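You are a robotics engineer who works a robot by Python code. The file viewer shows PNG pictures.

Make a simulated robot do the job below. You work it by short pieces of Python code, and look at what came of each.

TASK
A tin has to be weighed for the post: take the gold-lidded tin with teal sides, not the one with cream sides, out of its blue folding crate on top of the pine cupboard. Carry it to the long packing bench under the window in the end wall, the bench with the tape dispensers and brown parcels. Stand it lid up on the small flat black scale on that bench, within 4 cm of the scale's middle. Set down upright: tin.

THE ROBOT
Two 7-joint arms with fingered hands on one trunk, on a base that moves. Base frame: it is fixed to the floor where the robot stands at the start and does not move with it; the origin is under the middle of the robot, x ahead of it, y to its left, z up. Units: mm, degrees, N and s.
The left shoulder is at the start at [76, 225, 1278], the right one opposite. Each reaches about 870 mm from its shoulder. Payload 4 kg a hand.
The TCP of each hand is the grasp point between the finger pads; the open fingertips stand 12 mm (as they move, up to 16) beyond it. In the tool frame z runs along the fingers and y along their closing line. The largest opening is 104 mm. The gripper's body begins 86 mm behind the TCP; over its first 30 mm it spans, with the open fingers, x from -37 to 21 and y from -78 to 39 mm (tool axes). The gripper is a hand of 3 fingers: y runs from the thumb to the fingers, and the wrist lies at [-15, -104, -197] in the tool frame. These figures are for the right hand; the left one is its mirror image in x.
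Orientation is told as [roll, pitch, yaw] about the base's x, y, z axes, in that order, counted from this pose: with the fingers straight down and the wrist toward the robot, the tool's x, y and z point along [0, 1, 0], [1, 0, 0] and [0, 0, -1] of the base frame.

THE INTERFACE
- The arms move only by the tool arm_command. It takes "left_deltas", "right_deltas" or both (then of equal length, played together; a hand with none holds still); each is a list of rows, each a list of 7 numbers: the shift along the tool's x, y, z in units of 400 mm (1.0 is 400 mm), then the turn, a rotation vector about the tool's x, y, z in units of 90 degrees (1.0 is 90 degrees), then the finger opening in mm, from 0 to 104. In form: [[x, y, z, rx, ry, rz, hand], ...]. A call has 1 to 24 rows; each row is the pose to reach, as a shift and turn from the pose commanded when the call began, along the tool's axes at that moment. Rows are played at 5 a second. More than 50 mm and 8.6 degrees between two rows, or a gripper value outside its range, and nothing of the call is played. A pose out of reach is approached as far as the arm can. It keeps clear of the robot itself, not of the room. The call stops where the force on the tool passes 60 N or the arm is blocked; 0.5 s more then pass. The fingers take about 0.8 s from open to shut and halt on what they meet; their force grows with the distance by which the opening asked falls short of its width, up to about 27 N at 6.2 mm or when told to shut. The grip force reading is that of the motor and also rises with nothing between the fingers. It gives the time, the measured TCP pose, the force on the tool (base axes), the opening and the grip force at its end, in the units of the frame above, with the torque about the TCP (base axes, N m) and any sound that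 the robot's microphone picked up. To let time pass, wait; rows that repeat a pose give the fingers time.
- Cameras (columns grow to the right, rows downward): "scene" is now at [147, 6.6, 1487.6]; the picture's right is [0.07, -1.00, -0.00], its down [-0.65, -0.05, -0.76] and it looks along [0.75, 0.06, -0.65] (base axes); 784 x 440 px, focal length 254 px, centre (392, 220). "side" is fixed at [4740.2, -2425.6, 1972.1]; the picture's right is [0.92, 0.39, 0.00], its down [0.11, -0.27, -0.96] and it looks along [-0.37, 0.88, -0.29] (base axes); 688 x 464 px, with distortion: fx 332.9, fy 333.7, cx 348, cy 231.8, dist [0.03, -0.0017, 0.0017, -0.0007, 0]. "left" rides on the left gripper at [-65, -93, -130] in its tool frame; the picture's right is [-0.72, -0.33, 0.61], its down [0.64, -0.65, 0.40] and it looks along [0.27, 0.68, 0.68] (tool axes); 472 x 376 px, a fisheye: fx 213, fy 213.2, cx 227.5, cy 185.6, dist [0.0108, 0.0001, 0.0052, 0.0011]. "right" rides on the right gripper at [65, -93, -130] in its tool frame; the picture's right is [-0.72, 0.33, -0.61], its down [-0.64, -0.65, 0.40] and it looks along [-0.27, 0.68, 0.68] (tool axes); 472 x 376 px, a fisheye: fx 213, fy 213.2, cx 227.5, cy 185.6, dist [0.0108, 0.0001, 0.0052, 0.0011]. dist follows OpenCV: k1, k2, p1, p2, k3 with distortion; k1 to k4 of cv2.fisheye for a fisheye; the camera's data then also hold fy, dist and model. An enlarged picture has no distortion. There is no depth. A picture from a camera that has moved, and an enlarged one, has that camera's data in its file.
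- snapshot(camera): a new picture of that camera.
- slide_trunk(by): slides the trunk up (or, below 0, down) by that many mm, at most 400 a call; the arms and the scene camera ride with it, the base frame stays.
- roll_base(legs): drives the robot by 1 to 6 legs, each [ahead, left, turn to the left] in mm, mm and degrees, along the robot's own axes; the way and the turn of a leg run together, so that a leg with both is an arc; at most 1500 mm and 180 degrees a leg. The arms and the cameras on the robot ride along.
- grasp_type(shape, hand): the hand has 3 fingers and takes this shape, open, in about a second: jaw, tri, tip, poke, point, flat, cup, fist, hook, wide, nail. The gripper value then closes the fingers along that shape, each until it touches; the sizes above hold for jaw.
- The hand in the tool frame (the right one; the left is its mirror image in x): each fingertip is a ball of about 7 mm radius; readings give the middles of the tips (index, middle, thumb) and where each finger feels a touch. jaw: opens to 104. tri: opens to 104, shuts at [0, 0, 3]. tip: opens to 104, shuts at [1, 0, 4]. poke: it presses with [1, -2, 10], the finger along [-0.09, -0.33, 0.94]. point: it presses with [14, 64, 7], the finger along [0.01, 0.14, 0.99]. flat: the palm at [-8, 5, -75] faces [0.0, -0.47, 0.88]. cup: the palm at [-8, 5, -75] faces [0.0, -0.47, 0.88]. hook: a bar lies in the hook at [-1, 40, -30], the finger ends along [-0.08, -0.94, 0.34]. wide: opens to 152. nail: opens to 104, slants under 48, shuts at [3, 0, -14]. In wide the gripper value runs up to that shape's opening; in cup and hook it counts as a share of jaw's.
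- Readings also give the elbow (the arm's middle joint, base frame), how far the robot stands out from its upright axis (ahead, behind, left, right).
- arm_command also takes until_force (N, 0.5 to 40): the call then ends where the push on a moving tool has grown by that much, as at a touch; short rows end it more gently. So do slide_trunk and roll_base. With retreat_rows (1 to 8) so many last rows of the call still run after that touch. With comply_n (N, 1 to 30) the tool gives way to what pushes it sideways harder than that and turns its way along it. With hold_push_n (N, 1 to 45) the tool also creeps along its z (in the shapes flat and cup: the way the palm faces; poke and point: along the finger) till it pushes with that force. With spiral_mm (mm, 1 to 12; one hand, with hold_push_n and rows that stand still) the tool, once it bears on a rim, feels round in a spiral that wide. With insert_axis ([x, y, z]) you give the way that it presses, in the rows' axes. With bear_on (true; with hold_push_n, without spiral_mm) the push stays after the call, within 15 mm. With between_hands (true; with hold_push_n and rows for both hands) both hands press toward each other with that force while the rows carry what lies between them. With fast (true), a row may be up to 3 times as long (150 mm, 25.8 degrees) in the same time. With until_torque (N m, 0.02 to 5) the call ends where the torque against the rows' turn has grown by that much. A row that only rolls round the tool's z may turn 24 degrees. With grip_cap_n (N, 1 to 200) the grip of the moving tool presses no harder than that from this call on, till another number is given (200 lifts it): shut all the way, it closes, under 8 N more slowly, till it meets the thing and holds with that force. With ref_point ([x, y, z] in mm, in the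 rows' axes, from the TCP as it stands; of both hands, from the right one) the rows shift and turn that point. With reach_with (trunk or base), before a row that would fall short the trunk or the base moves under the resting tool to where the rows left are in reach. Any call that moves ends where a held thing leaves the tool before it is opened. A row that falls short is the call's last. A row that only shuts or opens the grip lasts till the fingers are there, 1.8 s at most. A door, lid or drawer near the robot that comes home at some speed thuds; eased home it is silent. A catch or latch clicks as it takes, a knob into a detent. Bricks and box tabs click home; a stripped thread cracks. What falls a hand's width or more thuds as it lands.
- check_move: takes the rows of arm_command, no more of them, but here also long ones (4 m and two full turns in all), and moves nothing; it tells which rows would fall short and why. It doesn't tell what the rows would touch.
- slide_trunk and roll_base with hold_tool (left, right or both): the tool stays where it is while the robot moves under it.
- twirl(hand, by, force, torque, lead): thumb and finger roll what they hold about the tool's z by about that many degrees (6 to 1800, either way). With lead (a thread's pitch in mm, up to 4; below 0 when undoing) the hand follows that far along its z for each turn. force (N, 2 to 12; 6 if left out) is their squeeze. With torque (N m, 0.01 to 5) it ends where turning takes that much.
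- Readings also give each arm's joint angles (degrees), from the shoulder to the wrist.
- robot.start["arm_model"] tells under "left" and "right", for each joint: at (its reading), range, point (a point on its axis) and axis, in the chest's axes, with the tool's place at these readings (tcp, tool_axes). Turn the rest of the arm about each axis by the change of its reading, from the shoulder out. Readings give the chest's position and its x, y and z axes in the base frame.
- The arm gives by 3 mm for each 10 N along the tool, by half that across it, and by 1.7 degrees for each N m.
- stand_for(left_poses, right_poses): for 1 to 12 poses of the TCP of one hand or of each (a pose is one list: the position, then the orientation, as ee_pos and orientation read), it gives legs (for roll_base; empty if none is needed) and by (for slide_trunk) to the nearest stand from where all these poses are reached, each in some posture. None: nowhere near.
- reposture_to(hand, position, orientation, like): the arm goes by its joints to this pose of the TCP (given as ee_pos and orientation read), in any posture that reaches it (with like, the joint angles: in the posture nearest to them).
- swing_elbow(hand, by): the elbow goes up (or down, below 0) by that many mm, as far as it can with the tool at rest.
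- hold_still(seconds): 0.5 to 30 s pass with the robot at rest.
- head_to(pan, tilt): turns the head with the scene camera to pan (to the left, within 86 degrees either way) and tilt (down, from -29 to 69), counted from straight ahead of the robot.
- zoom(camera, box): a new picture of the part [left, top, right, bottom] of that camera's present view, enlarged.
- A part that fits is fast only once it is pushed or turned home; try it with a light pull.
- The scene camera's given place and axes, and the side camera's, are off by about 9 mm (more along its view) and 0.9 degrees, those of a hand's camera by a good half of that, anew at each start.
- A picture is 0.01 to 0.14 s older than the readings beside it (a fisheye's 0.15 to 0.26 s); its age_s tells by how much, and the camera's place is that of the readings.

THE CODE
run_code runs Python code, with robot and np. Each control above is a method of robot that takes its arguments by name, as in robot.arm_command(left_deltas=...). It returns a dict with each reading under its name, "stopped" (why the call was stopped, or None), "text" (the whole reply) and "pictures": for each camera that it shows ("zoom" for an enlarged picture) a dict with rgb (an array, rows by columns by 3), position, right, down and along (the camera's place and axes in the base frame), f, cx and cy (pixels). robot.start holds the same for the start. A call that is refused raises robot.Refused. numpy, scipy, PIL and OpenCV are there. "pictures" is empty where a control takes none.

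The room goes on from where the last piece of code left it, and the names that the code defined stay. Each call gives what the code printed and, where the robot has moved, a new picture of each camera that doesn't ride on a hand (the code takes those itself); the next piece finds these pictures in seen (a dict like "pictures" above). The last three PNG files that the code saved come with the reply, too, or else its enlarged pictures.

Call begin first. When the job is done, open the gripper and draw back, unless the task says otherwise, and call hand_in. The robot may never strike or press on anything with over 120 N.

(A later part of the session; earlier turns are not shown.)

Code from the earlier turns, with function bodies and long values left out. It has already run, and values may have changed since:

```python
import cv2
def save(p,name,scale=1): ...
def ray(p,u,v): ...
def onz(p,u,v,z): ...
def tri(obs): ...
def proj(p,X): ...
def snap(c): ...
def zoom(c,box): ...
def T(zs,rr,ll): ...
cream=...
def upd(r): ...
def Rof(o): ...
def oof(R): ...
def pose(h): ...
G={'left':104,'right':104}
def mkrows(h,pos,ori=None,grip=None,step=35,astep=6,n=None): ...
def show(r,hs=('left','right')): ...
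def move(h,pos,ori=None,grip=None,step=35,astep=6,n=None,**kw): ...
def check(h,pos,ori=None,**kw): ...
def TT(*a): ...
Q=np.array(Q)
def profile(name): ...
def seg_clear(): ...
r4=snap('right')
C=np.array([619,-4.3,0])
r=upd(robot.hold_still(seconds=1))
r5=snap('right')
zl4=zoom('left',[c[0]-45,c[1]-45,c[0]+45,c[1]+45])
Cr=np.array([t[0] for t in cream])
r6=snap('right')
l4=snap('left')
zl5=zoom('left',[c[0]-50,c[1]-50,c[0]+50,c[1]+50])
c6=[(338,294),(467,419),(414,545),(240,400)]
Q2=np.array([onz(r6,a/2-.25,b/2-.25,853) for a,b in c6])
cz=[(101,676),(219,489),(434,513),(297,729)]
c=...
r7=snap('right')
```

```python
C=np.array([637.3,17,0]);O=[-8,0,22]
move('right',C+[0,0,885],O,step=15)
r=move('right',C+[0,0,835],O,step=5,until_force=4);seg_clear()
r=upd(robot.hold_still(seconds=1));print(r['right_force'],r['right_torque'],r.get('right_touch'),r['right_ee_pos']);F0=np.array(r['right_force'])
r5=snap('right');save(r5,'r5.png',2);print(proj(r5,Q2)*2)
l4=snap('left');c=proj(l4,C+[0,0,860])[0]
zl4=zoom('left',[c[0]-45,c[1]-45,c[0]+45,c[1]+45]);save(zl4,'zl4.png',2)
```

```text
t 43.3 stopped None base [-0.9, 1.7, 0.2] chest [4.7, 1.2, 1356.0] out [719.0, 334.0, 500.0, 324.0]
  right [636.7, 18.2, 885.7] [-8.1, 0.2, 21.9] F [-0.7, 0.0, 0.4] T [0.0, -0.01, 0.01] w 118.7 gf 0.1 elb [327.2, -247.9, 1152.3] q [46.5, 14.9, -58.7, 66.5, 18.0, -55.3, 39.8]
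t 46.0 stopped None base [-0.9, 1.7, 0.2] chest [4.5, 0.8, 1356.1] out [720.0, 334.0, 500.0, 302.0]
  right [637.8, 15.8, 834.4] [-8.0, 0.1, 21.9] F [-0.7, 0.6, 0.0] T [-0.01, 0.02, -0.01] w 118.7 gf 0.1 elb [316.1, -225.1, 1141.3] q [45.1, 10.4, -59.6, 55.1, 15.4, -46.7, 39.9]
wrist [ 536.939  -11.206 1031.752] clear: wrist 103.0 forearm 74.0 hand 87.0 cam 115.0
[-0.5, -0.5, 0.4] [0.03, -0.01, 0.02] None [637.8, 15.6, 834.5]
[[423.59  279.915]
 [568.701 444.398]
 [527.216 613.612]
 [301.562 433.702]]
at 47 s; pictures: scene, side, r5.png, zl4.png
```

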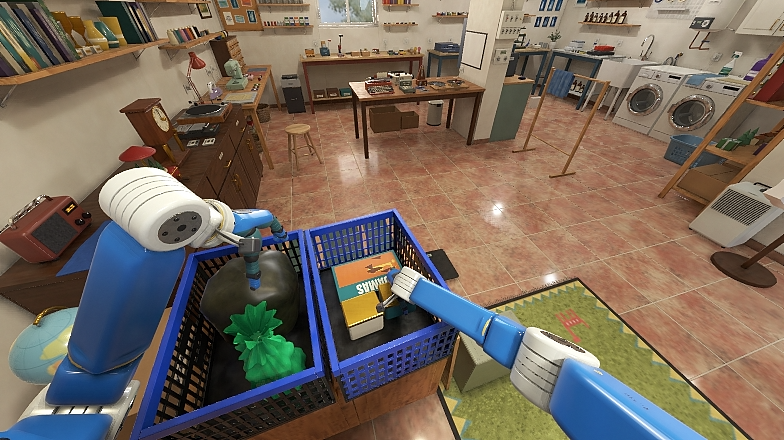

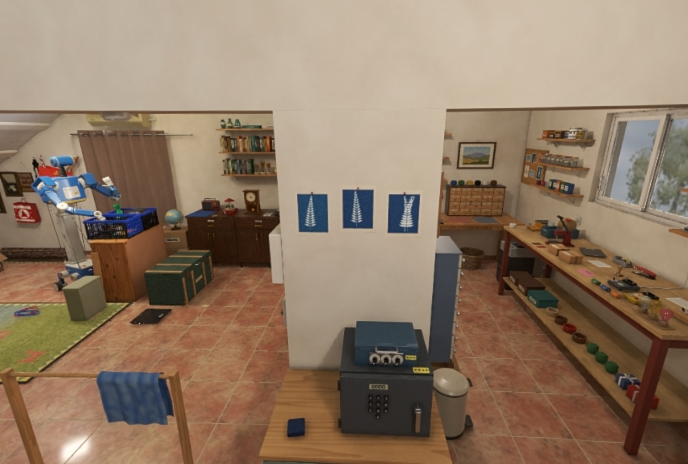

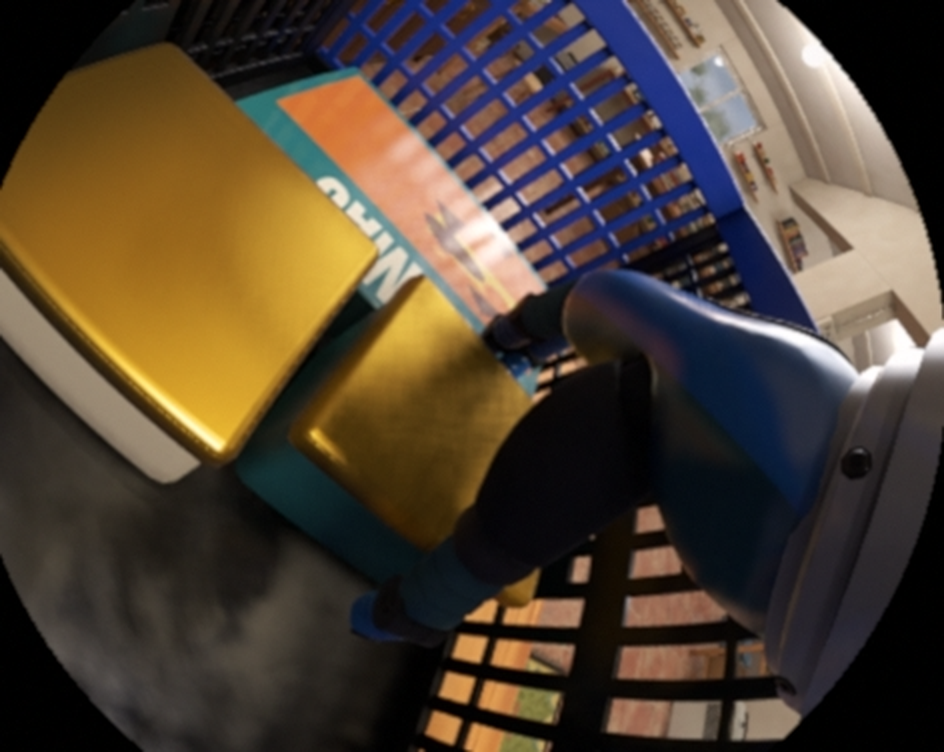

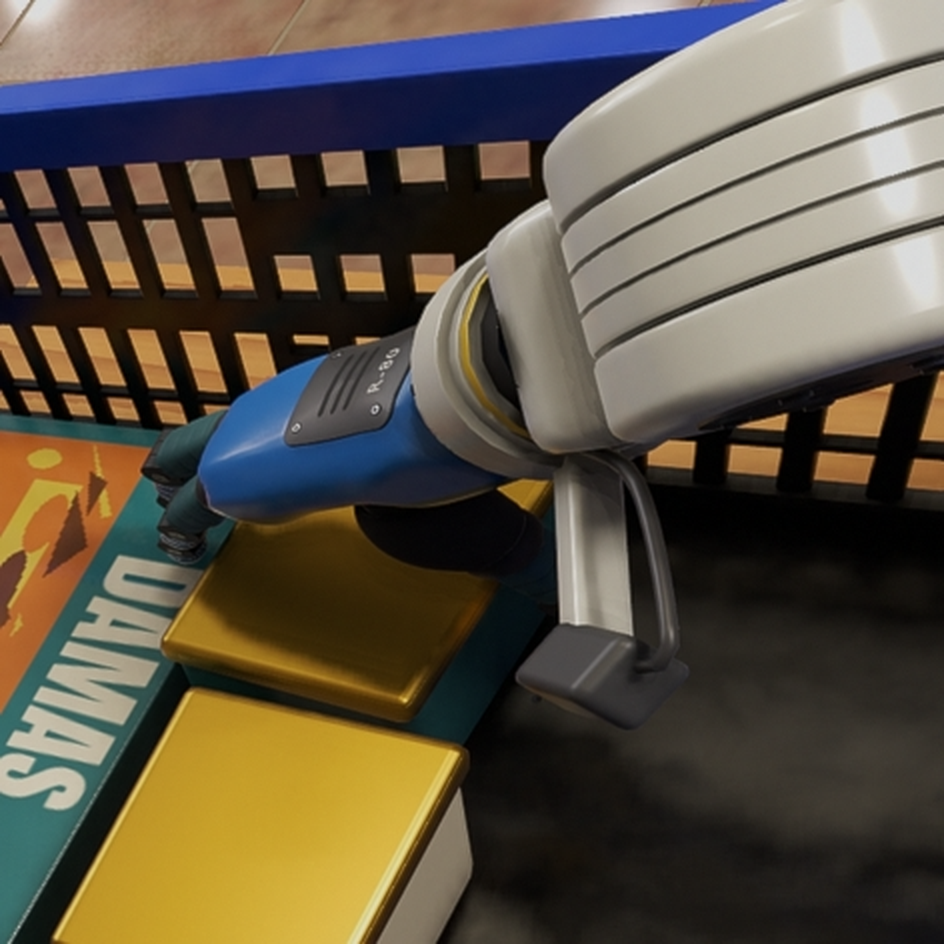

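```python
rows=[[0,0,0,0,0,0,g] for g in (108,100,94,89,84,79,74,70,70,70)]
r=upd(robot.arm_command(right_deltas=rows));G['right']=70;show(r,('right',));print(r['right_fingertips'],r.get('right_touch'))
r5=snap('right');save(r5,'r5.png',2)
l4=snap('left');c=proj(l4,C+[0,0,860])[0]
zl4=zoom('left',[c[0]-45,c[1]-45,c[0]+45,c[1]+45]);save(zl4,'zl4.png',2)
```

```text
t 49.9 stopped None base [-0.9, 1.7, 0.2] chest [2.5, 2.1, 1356.3] out [711.0, 334.0, 500.0, 304.0]
  right [639.0, 17.0, 837.2] [-8.0, -0.6, 22.3] F [1.3, -0.6, 3.7] T [0.1, -0.13, -0.07] w 88.8 gf 27.1 elb [318.4, -225.6, 1143.5] q [45.0, 10.7, -59.6, 55.6, 15.1, -46.3, 39.9]
[[6.2, 55.0, 3.7], [-10.7, 46.4, 3.6], [-1.0, -51.9, 3.4]] [[6.0, 42.1, -18.0], [-10.3, 42.3, 3.4], [0.9, -45.6, -18.2]]
at 50 s; pictures: scene, side, r5.png, zl4.png
```

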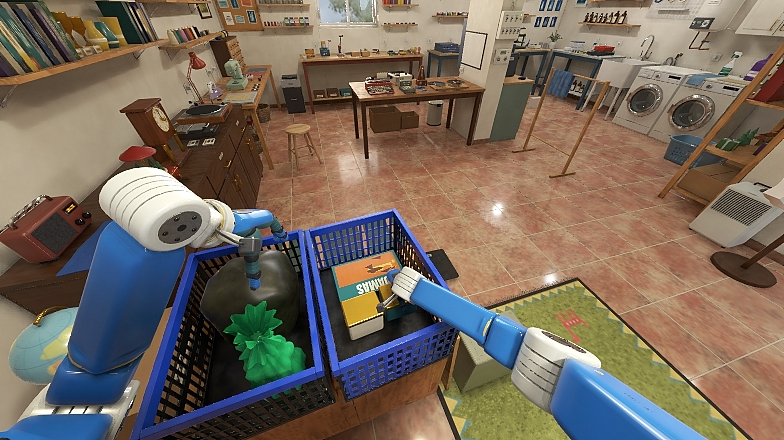

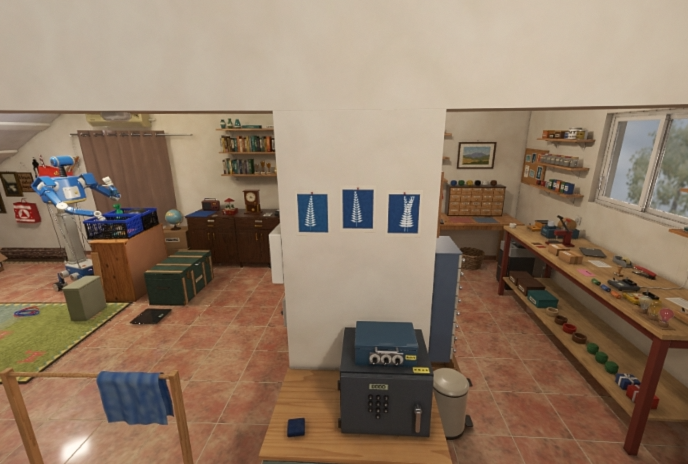

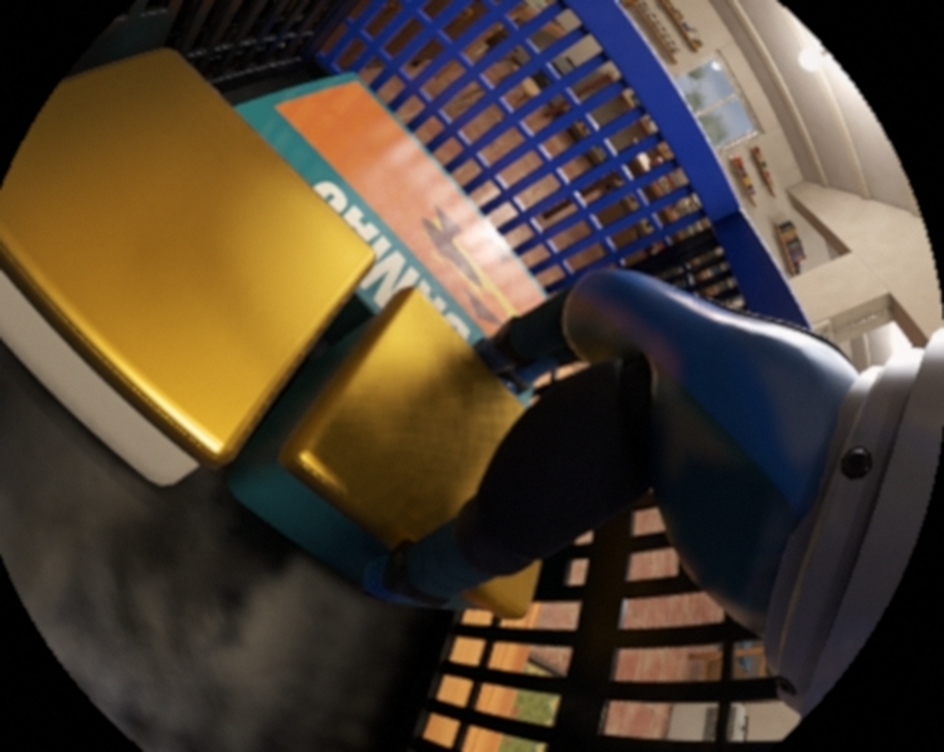

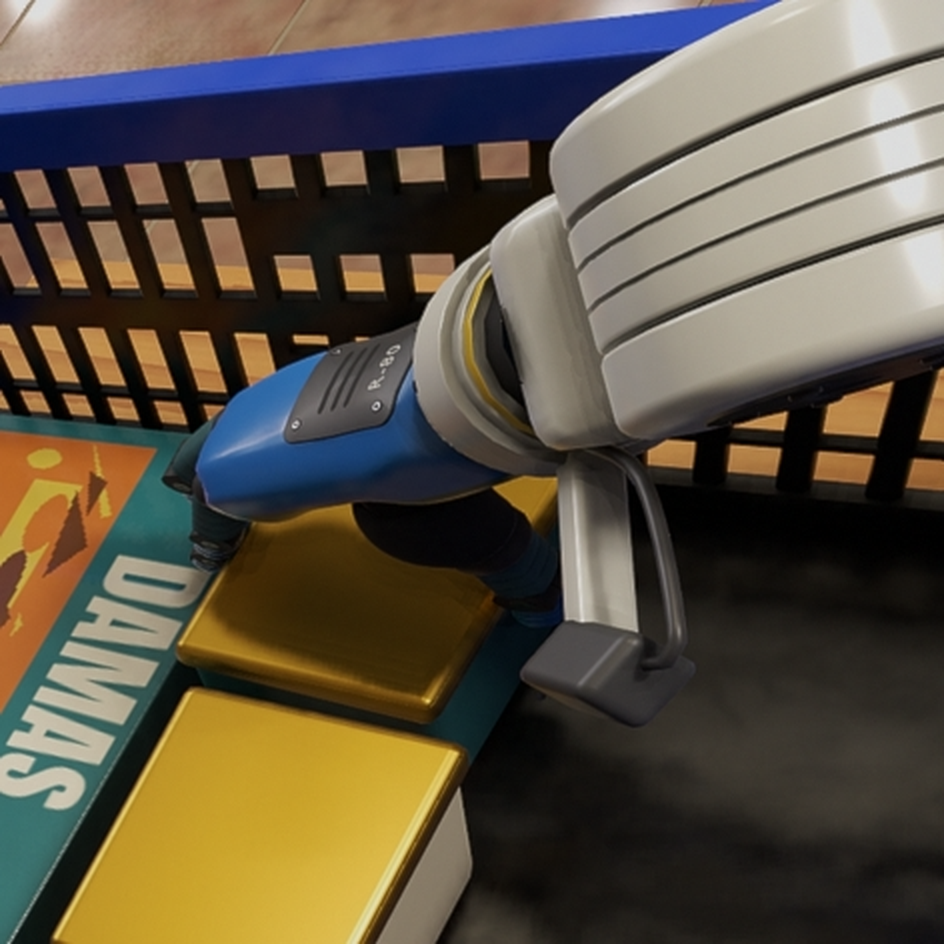

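```python
p,R=pose('right')
r=move('right',p+[0,0,20],O,step=4)
r=upd(robot.hold_still(seconds=1.5));show(r,('right',));print(r['right_fingertips'],r.get('right_touch'))
r8=snap('right');save(r8,'r8.png',2)
l4=snap('left');c=proj(l4,C+[0,0,860])[0]
zl4=zoom('left',[c[0]-45,c[1]-45,c[0]+45,c[1]+45]);save(zl4,'zl4.png',2)
```

```text
t 51.3 stopped None base [-0.9, 1.7, 0.2] chest [4.0, 2.2, 1354.9] out [711.0, 334.0, 500.0, 312.0]
  right [639.0, 16.6, 854.6] [-8.1, 0.5, 21.9] F [0.2, 0.7, -1.5] T [-0.04, 0.03, -0.05] w 88.5 gf 26.9 elb [326.6, -237.9, 1146.5] q [46.4, 12.7, -60.6, 59.7, 17.6, -50.3, 40.5]
t 52.8 stopped None base [-0.9, 1.7, 0.2] chest [3.9, 2.3, 1354.9] out [711.0, 334.0, 500.0, 312.0]
  right [637.9, 15.1, 854.5] [-8.0, 0.5, 21.9] F [-0.8, 0.4, -2.5] T [-0.02, 0.0, -0.02] w 88.4 gf 27.1 elb [326.6, -237.9, 1146.5] q [46.5, 12.7, -60.5, 59.8, 17.7, -50.3, 40.4]
[[5.4, 55.3, 3.8], [-10.7, 46.4, 3.6], [1.1, -50.9, 2.7]] [[7.3, 41.8, -16.8], [-10.8, 40.9, 2.7], [2.4, -45.5, -18.0]]
at 53 s; pictures: scene, side, r8.png, zl4.png
```

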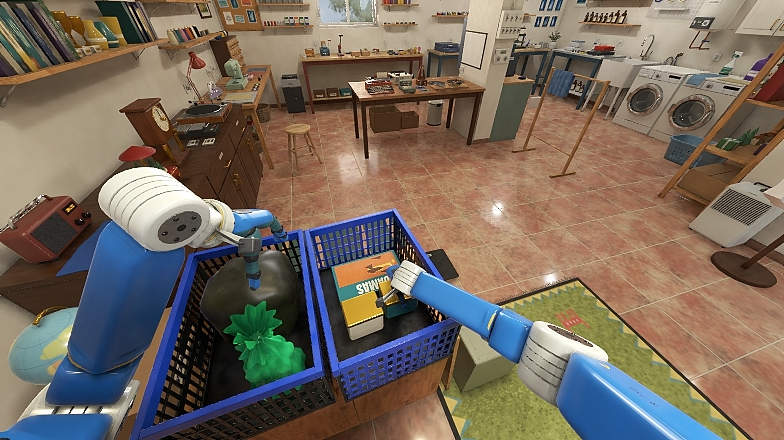

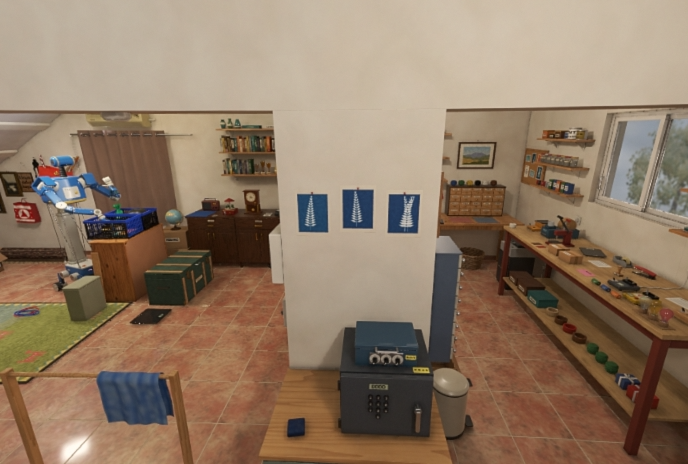

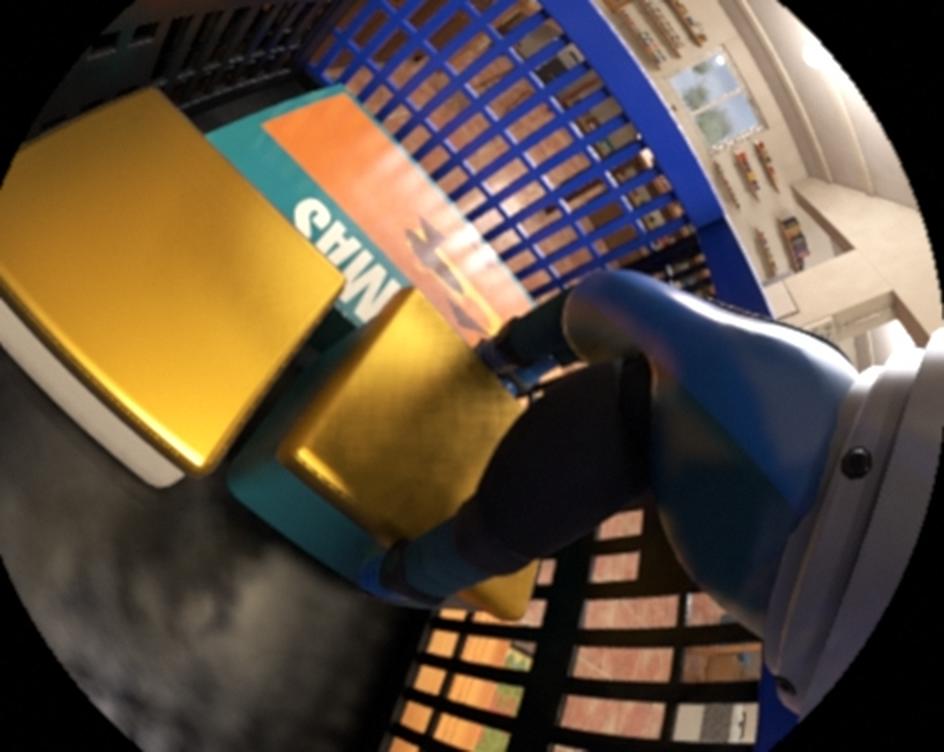

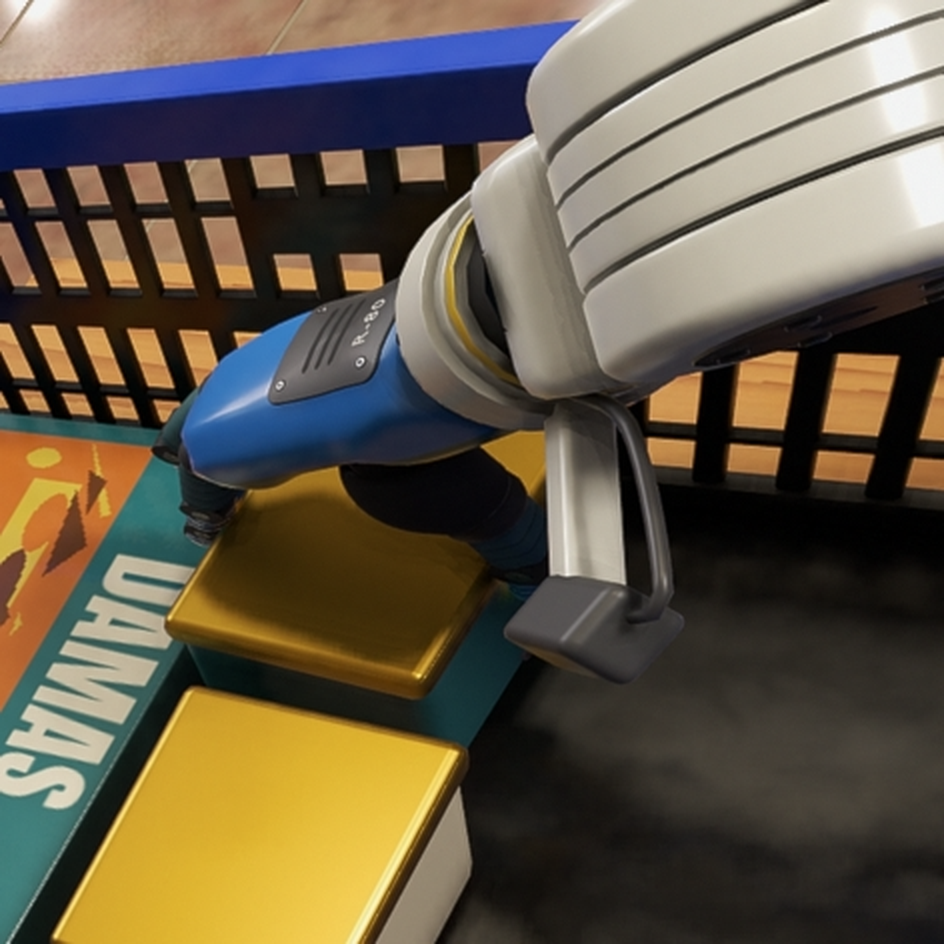

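```python
r=upd(robot.hold_still(seconds=8));print(r['right_force'],r['right_grip_width'],r['right_fingertips'],r.get('right_touch'))
r9=snap('right');print('diff',np.abs(r9['rgb'].astype(int)-r8['rgb']).mean())
r=move('right',[636,17,940],O,step=12);print(r.get('right_touch'))
r=move('right',[625,30,1110],O,step=20)
r=upd(robot.hold_still(seconds=1));print(r['right_force'],r['right_grip_width'],r['right_fingertips'],r.get('right_touch'))
r9=snap('right');save(r9,'r9.png',2)
l4=snap('left');save(l4,'l4.png',2)
```

```text
[0.4, 0.4, -2.1] 90.0 [[6.2, 55.5, 4.3], [-10.6, 47.4, 5.1], [-0.5, -50.7, 3.2]] [[6.9, 42.7, -17.1], [-11.4, 42.3, 3.8], [1.1, -44.9, -16.3]]
diff 10.1589997295348
t 62.7 stopped None base [-0.9, 1.7, 0.2] chest [3.8, 2.1, 1354.9] out [708.0, 334.0, 500.0, 339.0]
  right [637.0, 17.5, 938.7] [-8.2, 0.0, 22.0] F [-0.6, 0.0, -2.2] T [0.0, -0.01, -0.02] w 90.0 gf 26.8 elb [340.2, -263.8, 1167.0] q [48.6, 18.3, -56.8, 75.6, 20.9, -63.3, 39.5]
[[7.6, 43.2, -17.6], [-10.8, 42.4, 3.5], [1.5, -44.2, -16.9]]
t 65.2 stopped None base [-0.9, 1.7, 0.2] chest [4.4, 1.7, 1355.5] out [696.0, 334.0, 500.0, 345.0]
  right [624.5, 29.8, 1112.1] [-7.7, -0.1, 21.9] F [0.6, 0.0, -1.3] T [0.01, -0.01, 0.01] w 90.1 gf 27.3 elb [374.2, -275.9, 1229.9] q [59.5, 23.1, -48.7, 92.0, 31.9, -84.4, 39.3]
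[-0.7, -0.6, -1.2] 90.1 [[6.2, 56.8, 3.7], [-10.6, 47.4, 5.1], [-0.1, -49.6, 2.3]] [[7.1, 43.5, -17.3], [-11.0, 41.7, 4.5], [0.6, -45.4, -16.7]]
at 66 s; pictures: scene, side, r9.png, l4.png
```

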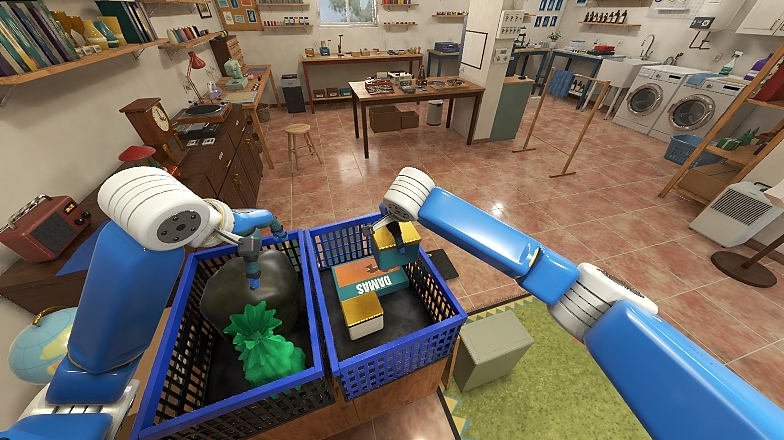

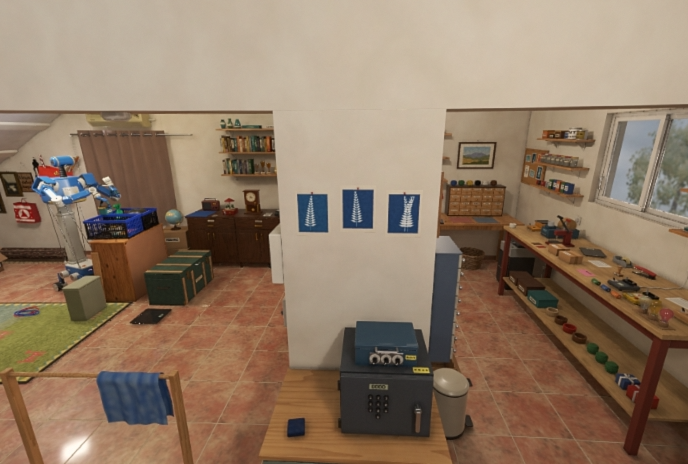

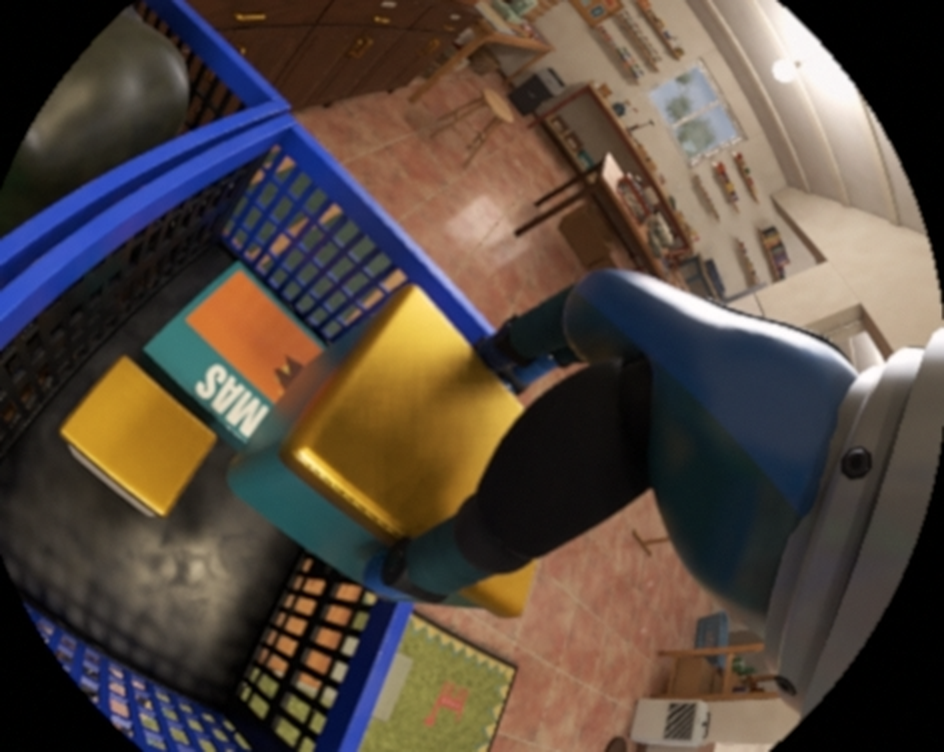

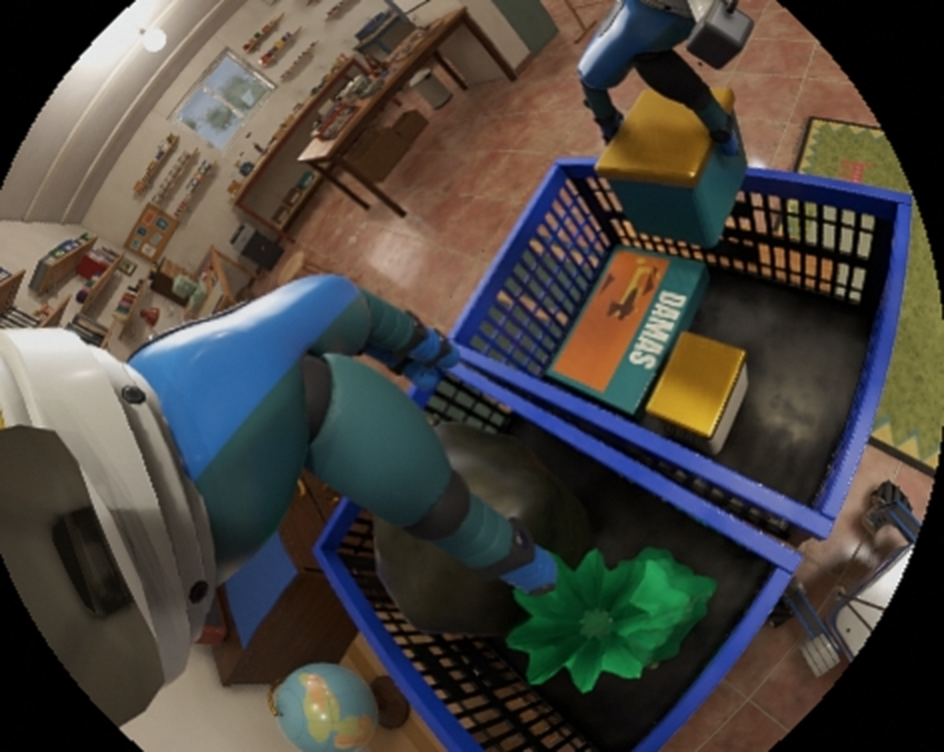

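```python
r=move('right',[500,-60,1150],[-8,0,22],step=20);print(r.get('right_touch'))
views=[]
for pan,tilt in [(-80,45),(-40,40),(80,45),(0,25)]:
    r=upd(robot.head_to(pan=pan,tilt=tilt));s=snap('scene');views.append(s)
for i,s in enumerate(views[:3]): save(s,f'v{i}.png',1.5)
print(r['text'])
```

```text
t 68.7 stopped None base [-0.9, 1.7, 0.2] chest [2.6, 1.2, 1356.6] out [570.0, 334.0, 499.0, 448.0]
  right [498.5, -60.7, 1150.2] [-8.1, -0.1, 21.9] F [-0.3, -0.5, -1.4] T [-0.01, 0.0, 0.03] w 90.9 gf 26.7 elb [325.9, -374.8, 1216.6] q [48.5, 39.2, -42.4, 127.6, 36.6, -99.7, 46.5]
[[6.8, 42.8, -16.1], [-11.0, 41.4, 3.7], [1.9, -45.2, -15.9]]
time: 76.5
left_ee_pos: [467.8, 260.7, 1191.4]
left_orientation: [0.0, 0.2, 0.0]
left_force: [0.8, -0.1, -0.1]
left_torque: [0.0, 0.0, 0.01]
left_grip_width: 103.8
left_grip_force: 0.0
left_shape: jaw
left_fingertips: [[-5.4, 57.8, 2.9], [10.4, 59.0, 4.0], [-0.3, -58.8, 2.4]]
left_joint angles: [21.6, 39.8, 3.8, 137.3, 40.4, -113.7, 32.7]
left_elbow: [213.8, 420.6, 1145.7]
right_ee_pos: [498.1, -60.3, 1150.0]
right_orientation: [-8.1, -0.1, 21.9]
right_force: [-0.4, -0.1, -2.1]
right_torque: [0.0, 0.01, 0.0]
right_grip_width: 90.2
right_grip_force: 27.1
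right_shape: wide
right_fingertips: [[6.7, 55.2, 3.7], [-10.6, 47.4, 5.1], [-0.4, -48.4, 3.8]]
right_touch: [[6.9, 42.7, -16.0], [-11.8, 42.7, 4.2], [1.2, -44.7, -14.8]]
right_joint angles: [48.5, 39.1, -42.4, 127.7, 36.6, -99.8, 46.6]
right_elbow: [325.9, -374.8, 1216.6]
trunk travel left (down, up): [-772.0, 168.0]
robot x, y, heading: [-0.9, 1.7, 0.2]
stands out: [570.0, 334.0, 499.0, 448.0]
chest position: [2.9, 1.1, 1356.6]
chest axes: [[1.0, 0.0, -0.0026], [0.0, 1.0, -0.0006], [0.0026, 0.0006, 1.0]]
head pan, tilt: [0.0, 25.0]
at 76 s; pictures: scene, side, v0.png, v1.png, v2.png
```

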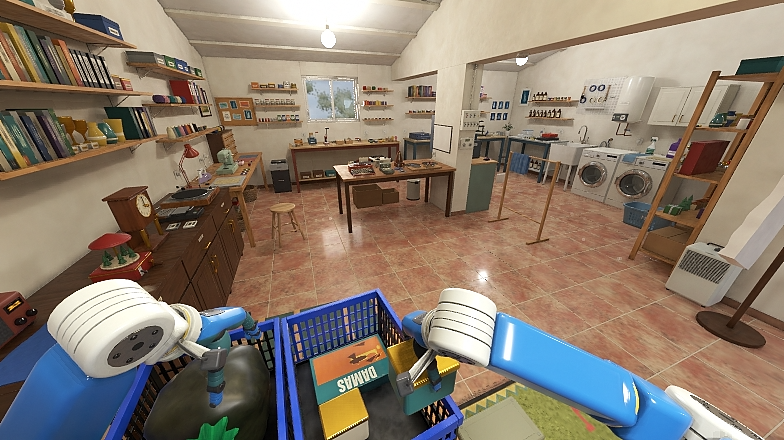

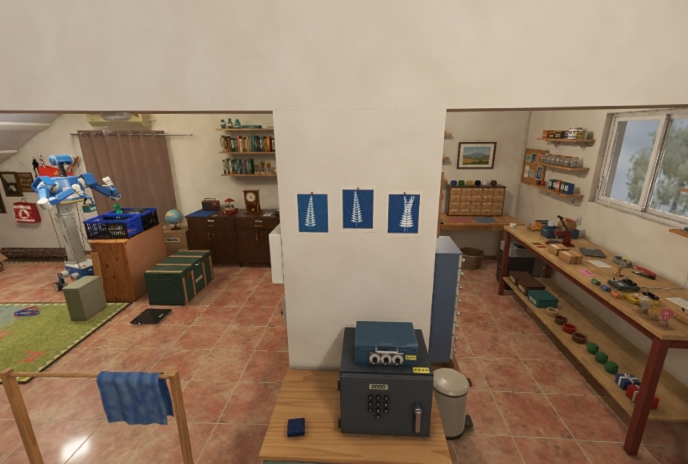

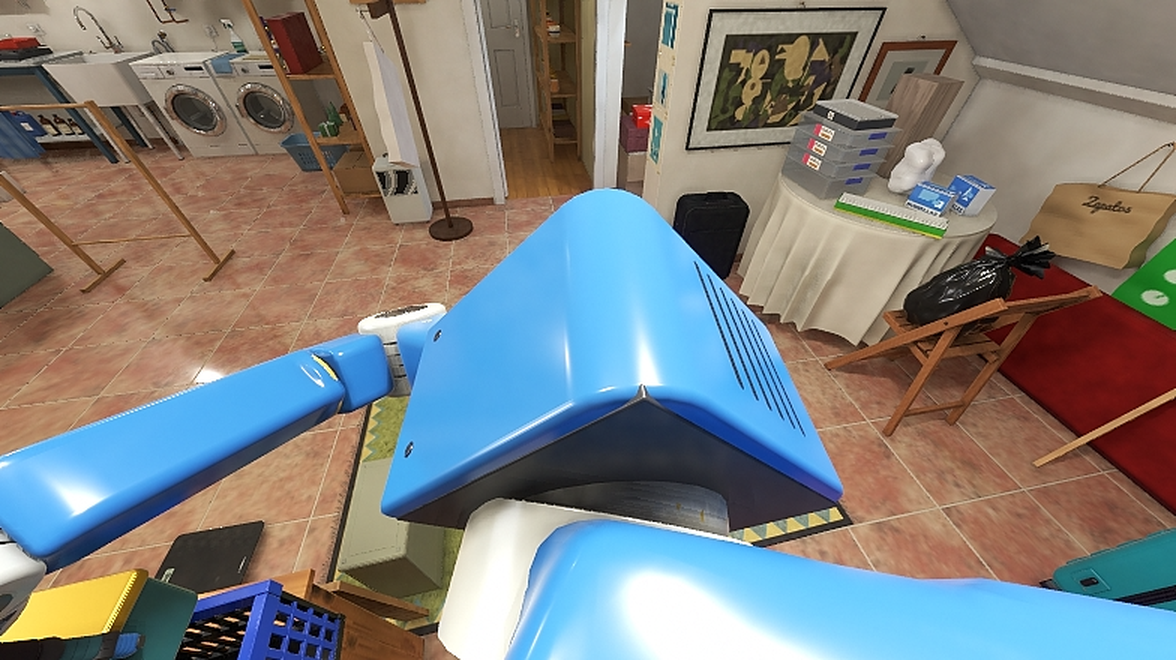

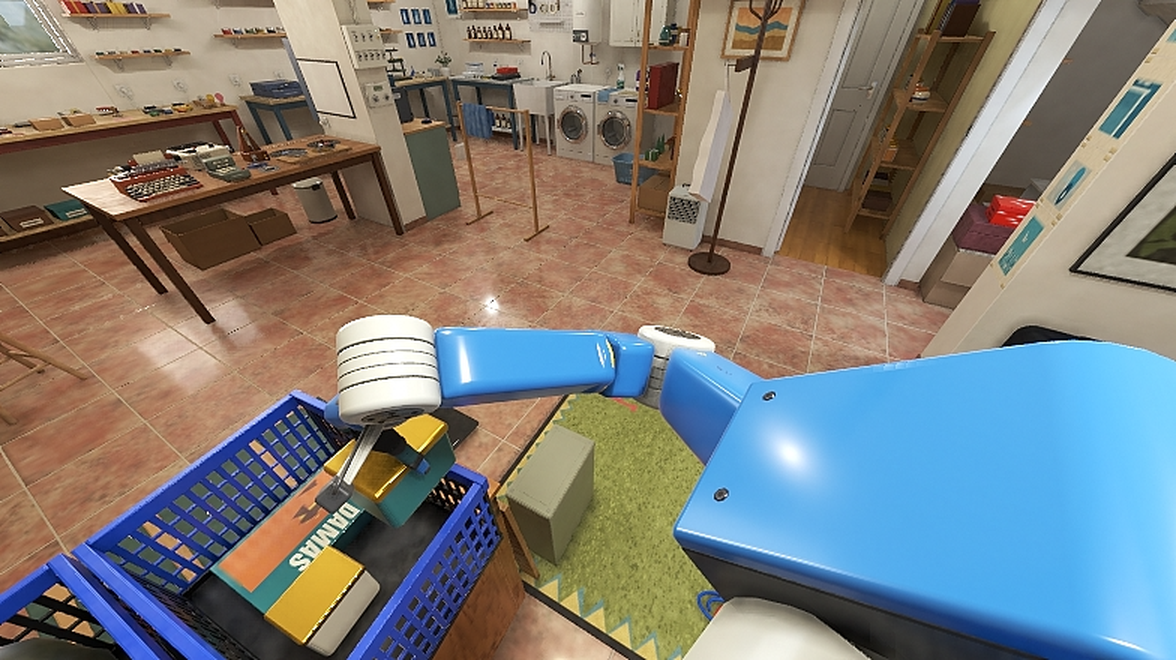

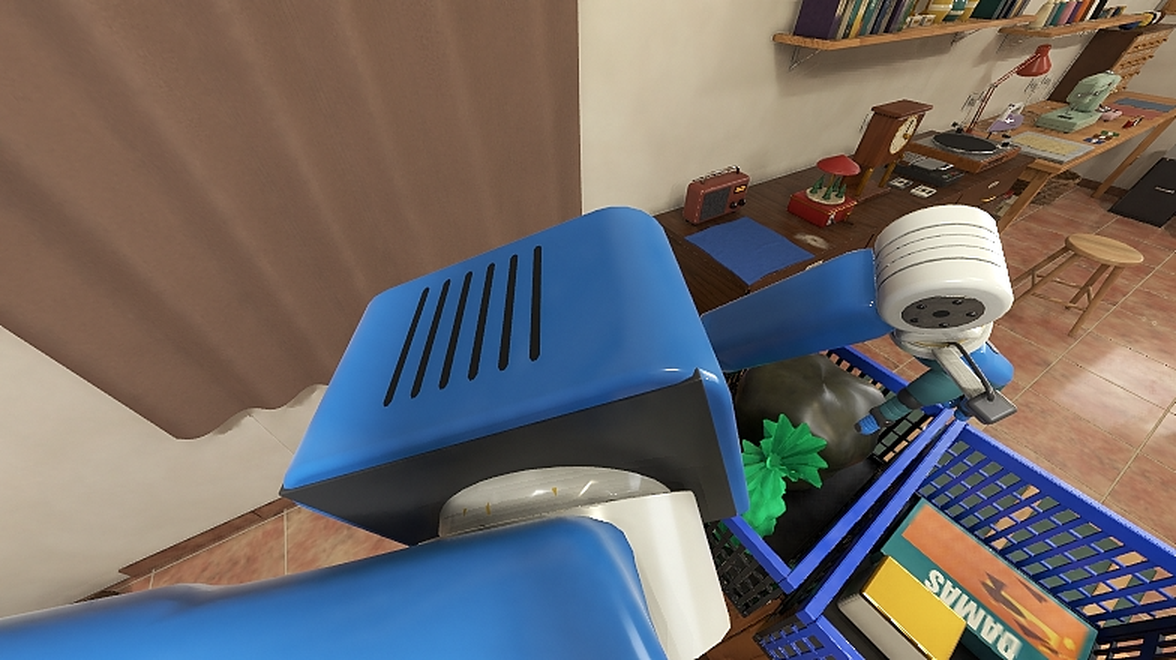

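```python
def topdown(p,x0,x1,y0,y1,res,z=0,grid=500):
    xs=np.arange(x0,x1,res);ys=np.arange(y1,y0,-res)
    X,Y=np.meshgrid(xs,ys);pts=np.stack([X.ravel(),Y.ravel(),np.full(X.size,z)],1)
    q=proj(p,pts).reshape(*X.shape,2).astype(np.float32)
    dd=pts-p['position'];ok=((dd@p['along'])/np.linalg.norm(dd,axis=1)>0.2).reshape(X.shape)
    im=cv2.remap(p['rgb'],q[...,0],q[...,1],cv2.INTER_LINEAR);im[~ok]=0
    im=np.ascontiguousarray(im)
    for gx in np.arange(np.ceil(x0/grid)*grid,x1,grid):
        c=int((gx-x0)/res);cv2.line(im,(c,0),(c,im.shape[0]),(255,255,0),1);cv2.putText(im,str(int(gx)),(c+2,12),0,0.4,(0,255,255),1)
    for gy in np.arange(np.ceil(y0/grid)*grid,y1,grid):
        c=int((y1-gy)/res);cv2.line(im,(0,c),(im.shape[1],c),(255,255,0),1);cv2.putText(im,str(int(gy)),(2,c-2),0,0.4,(0,255,255),1)
    return im
sd=seen['side']
save(topdown(sd,-1500,6500,-3000,3000,7),'m_side.png')
save(topdown(views[3],-1500,6500,-3000,3000,7),'m_scene.png')
zs=zoom('side',[0,220,230,390]);save(zs,'zs.png',1.6)
```

```text
at 76 s; pictures: m_side.png, m_scene.png, zs.png
```

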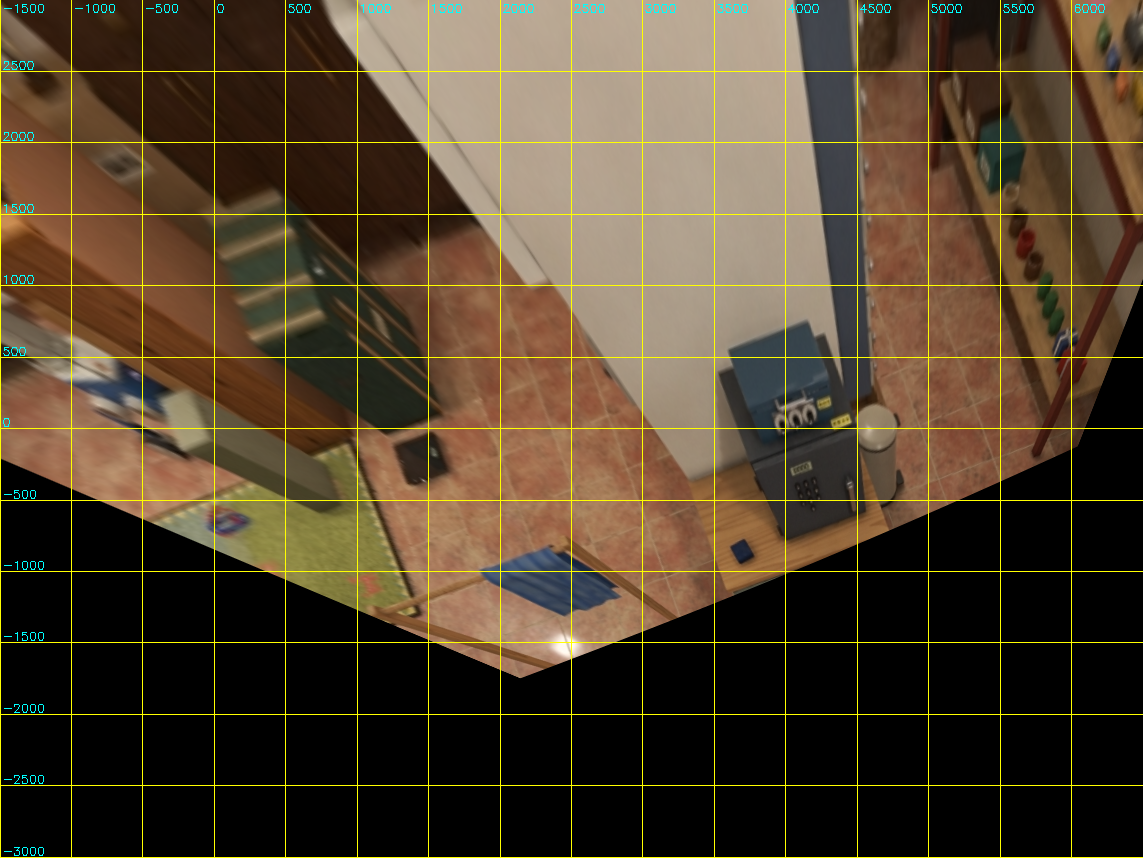

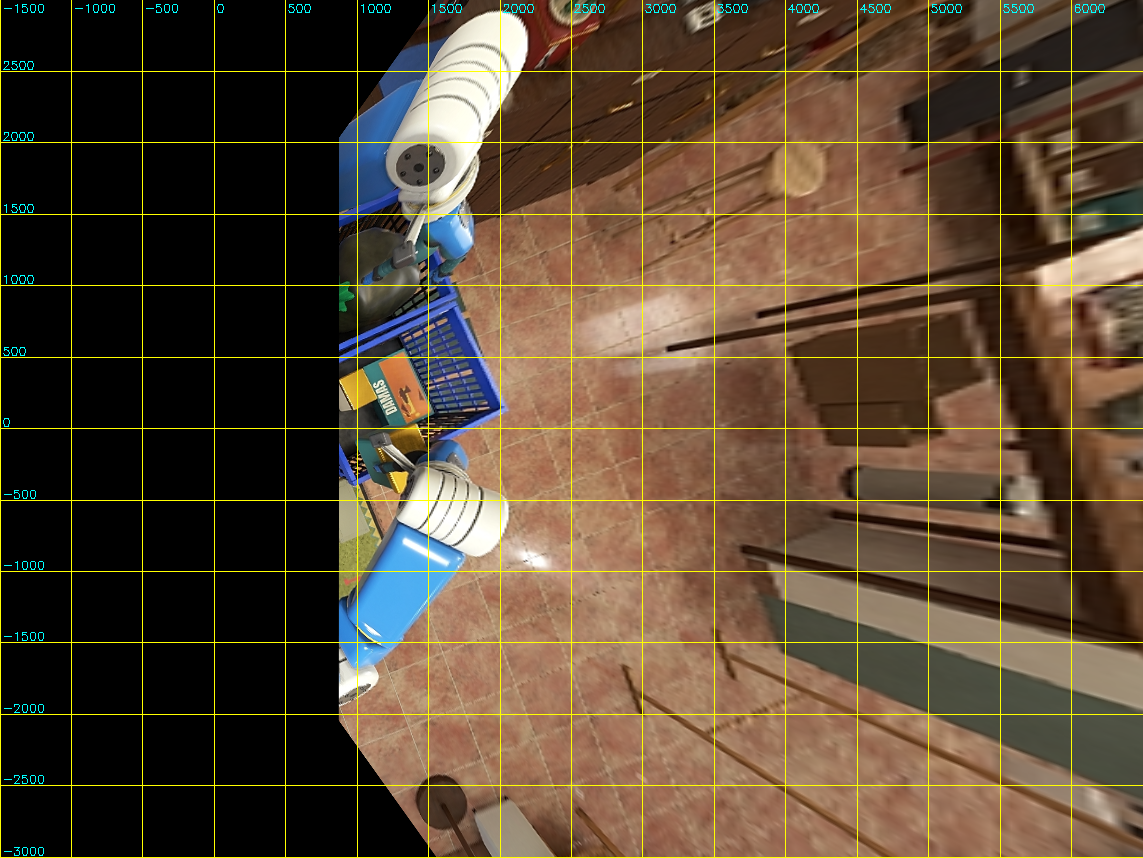

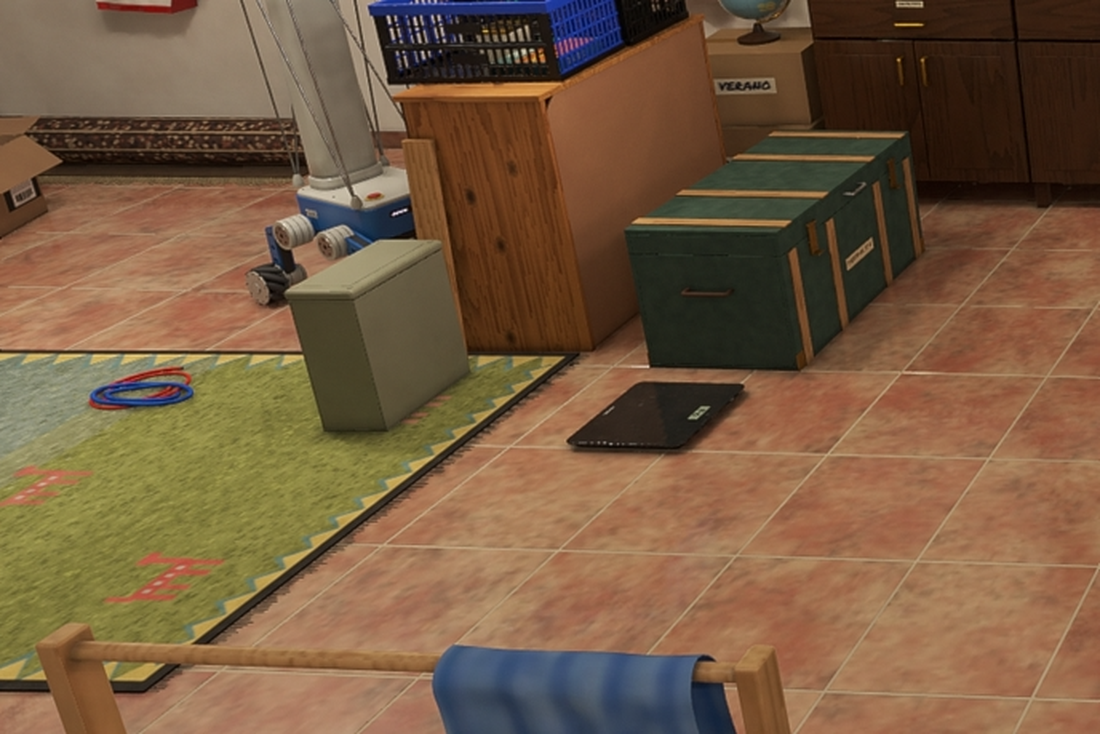

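```python
a=topdown(views[0],-2200,2200,-3000,1000,6);b=topdown(views[1],-2200,2200,-3000,1000,6);c=topdown(zs,-2200,2200,-3000,1000,6)
save(np.hstack([a,b]),'m1.png');save(c,'m2.png')
zs2=zoom('side',[0,150,150,330]);save(zs2,'zs2.png',1.6)
```

```text
at 76 s; pictures: m1.png, m2.png, zs2.png
```

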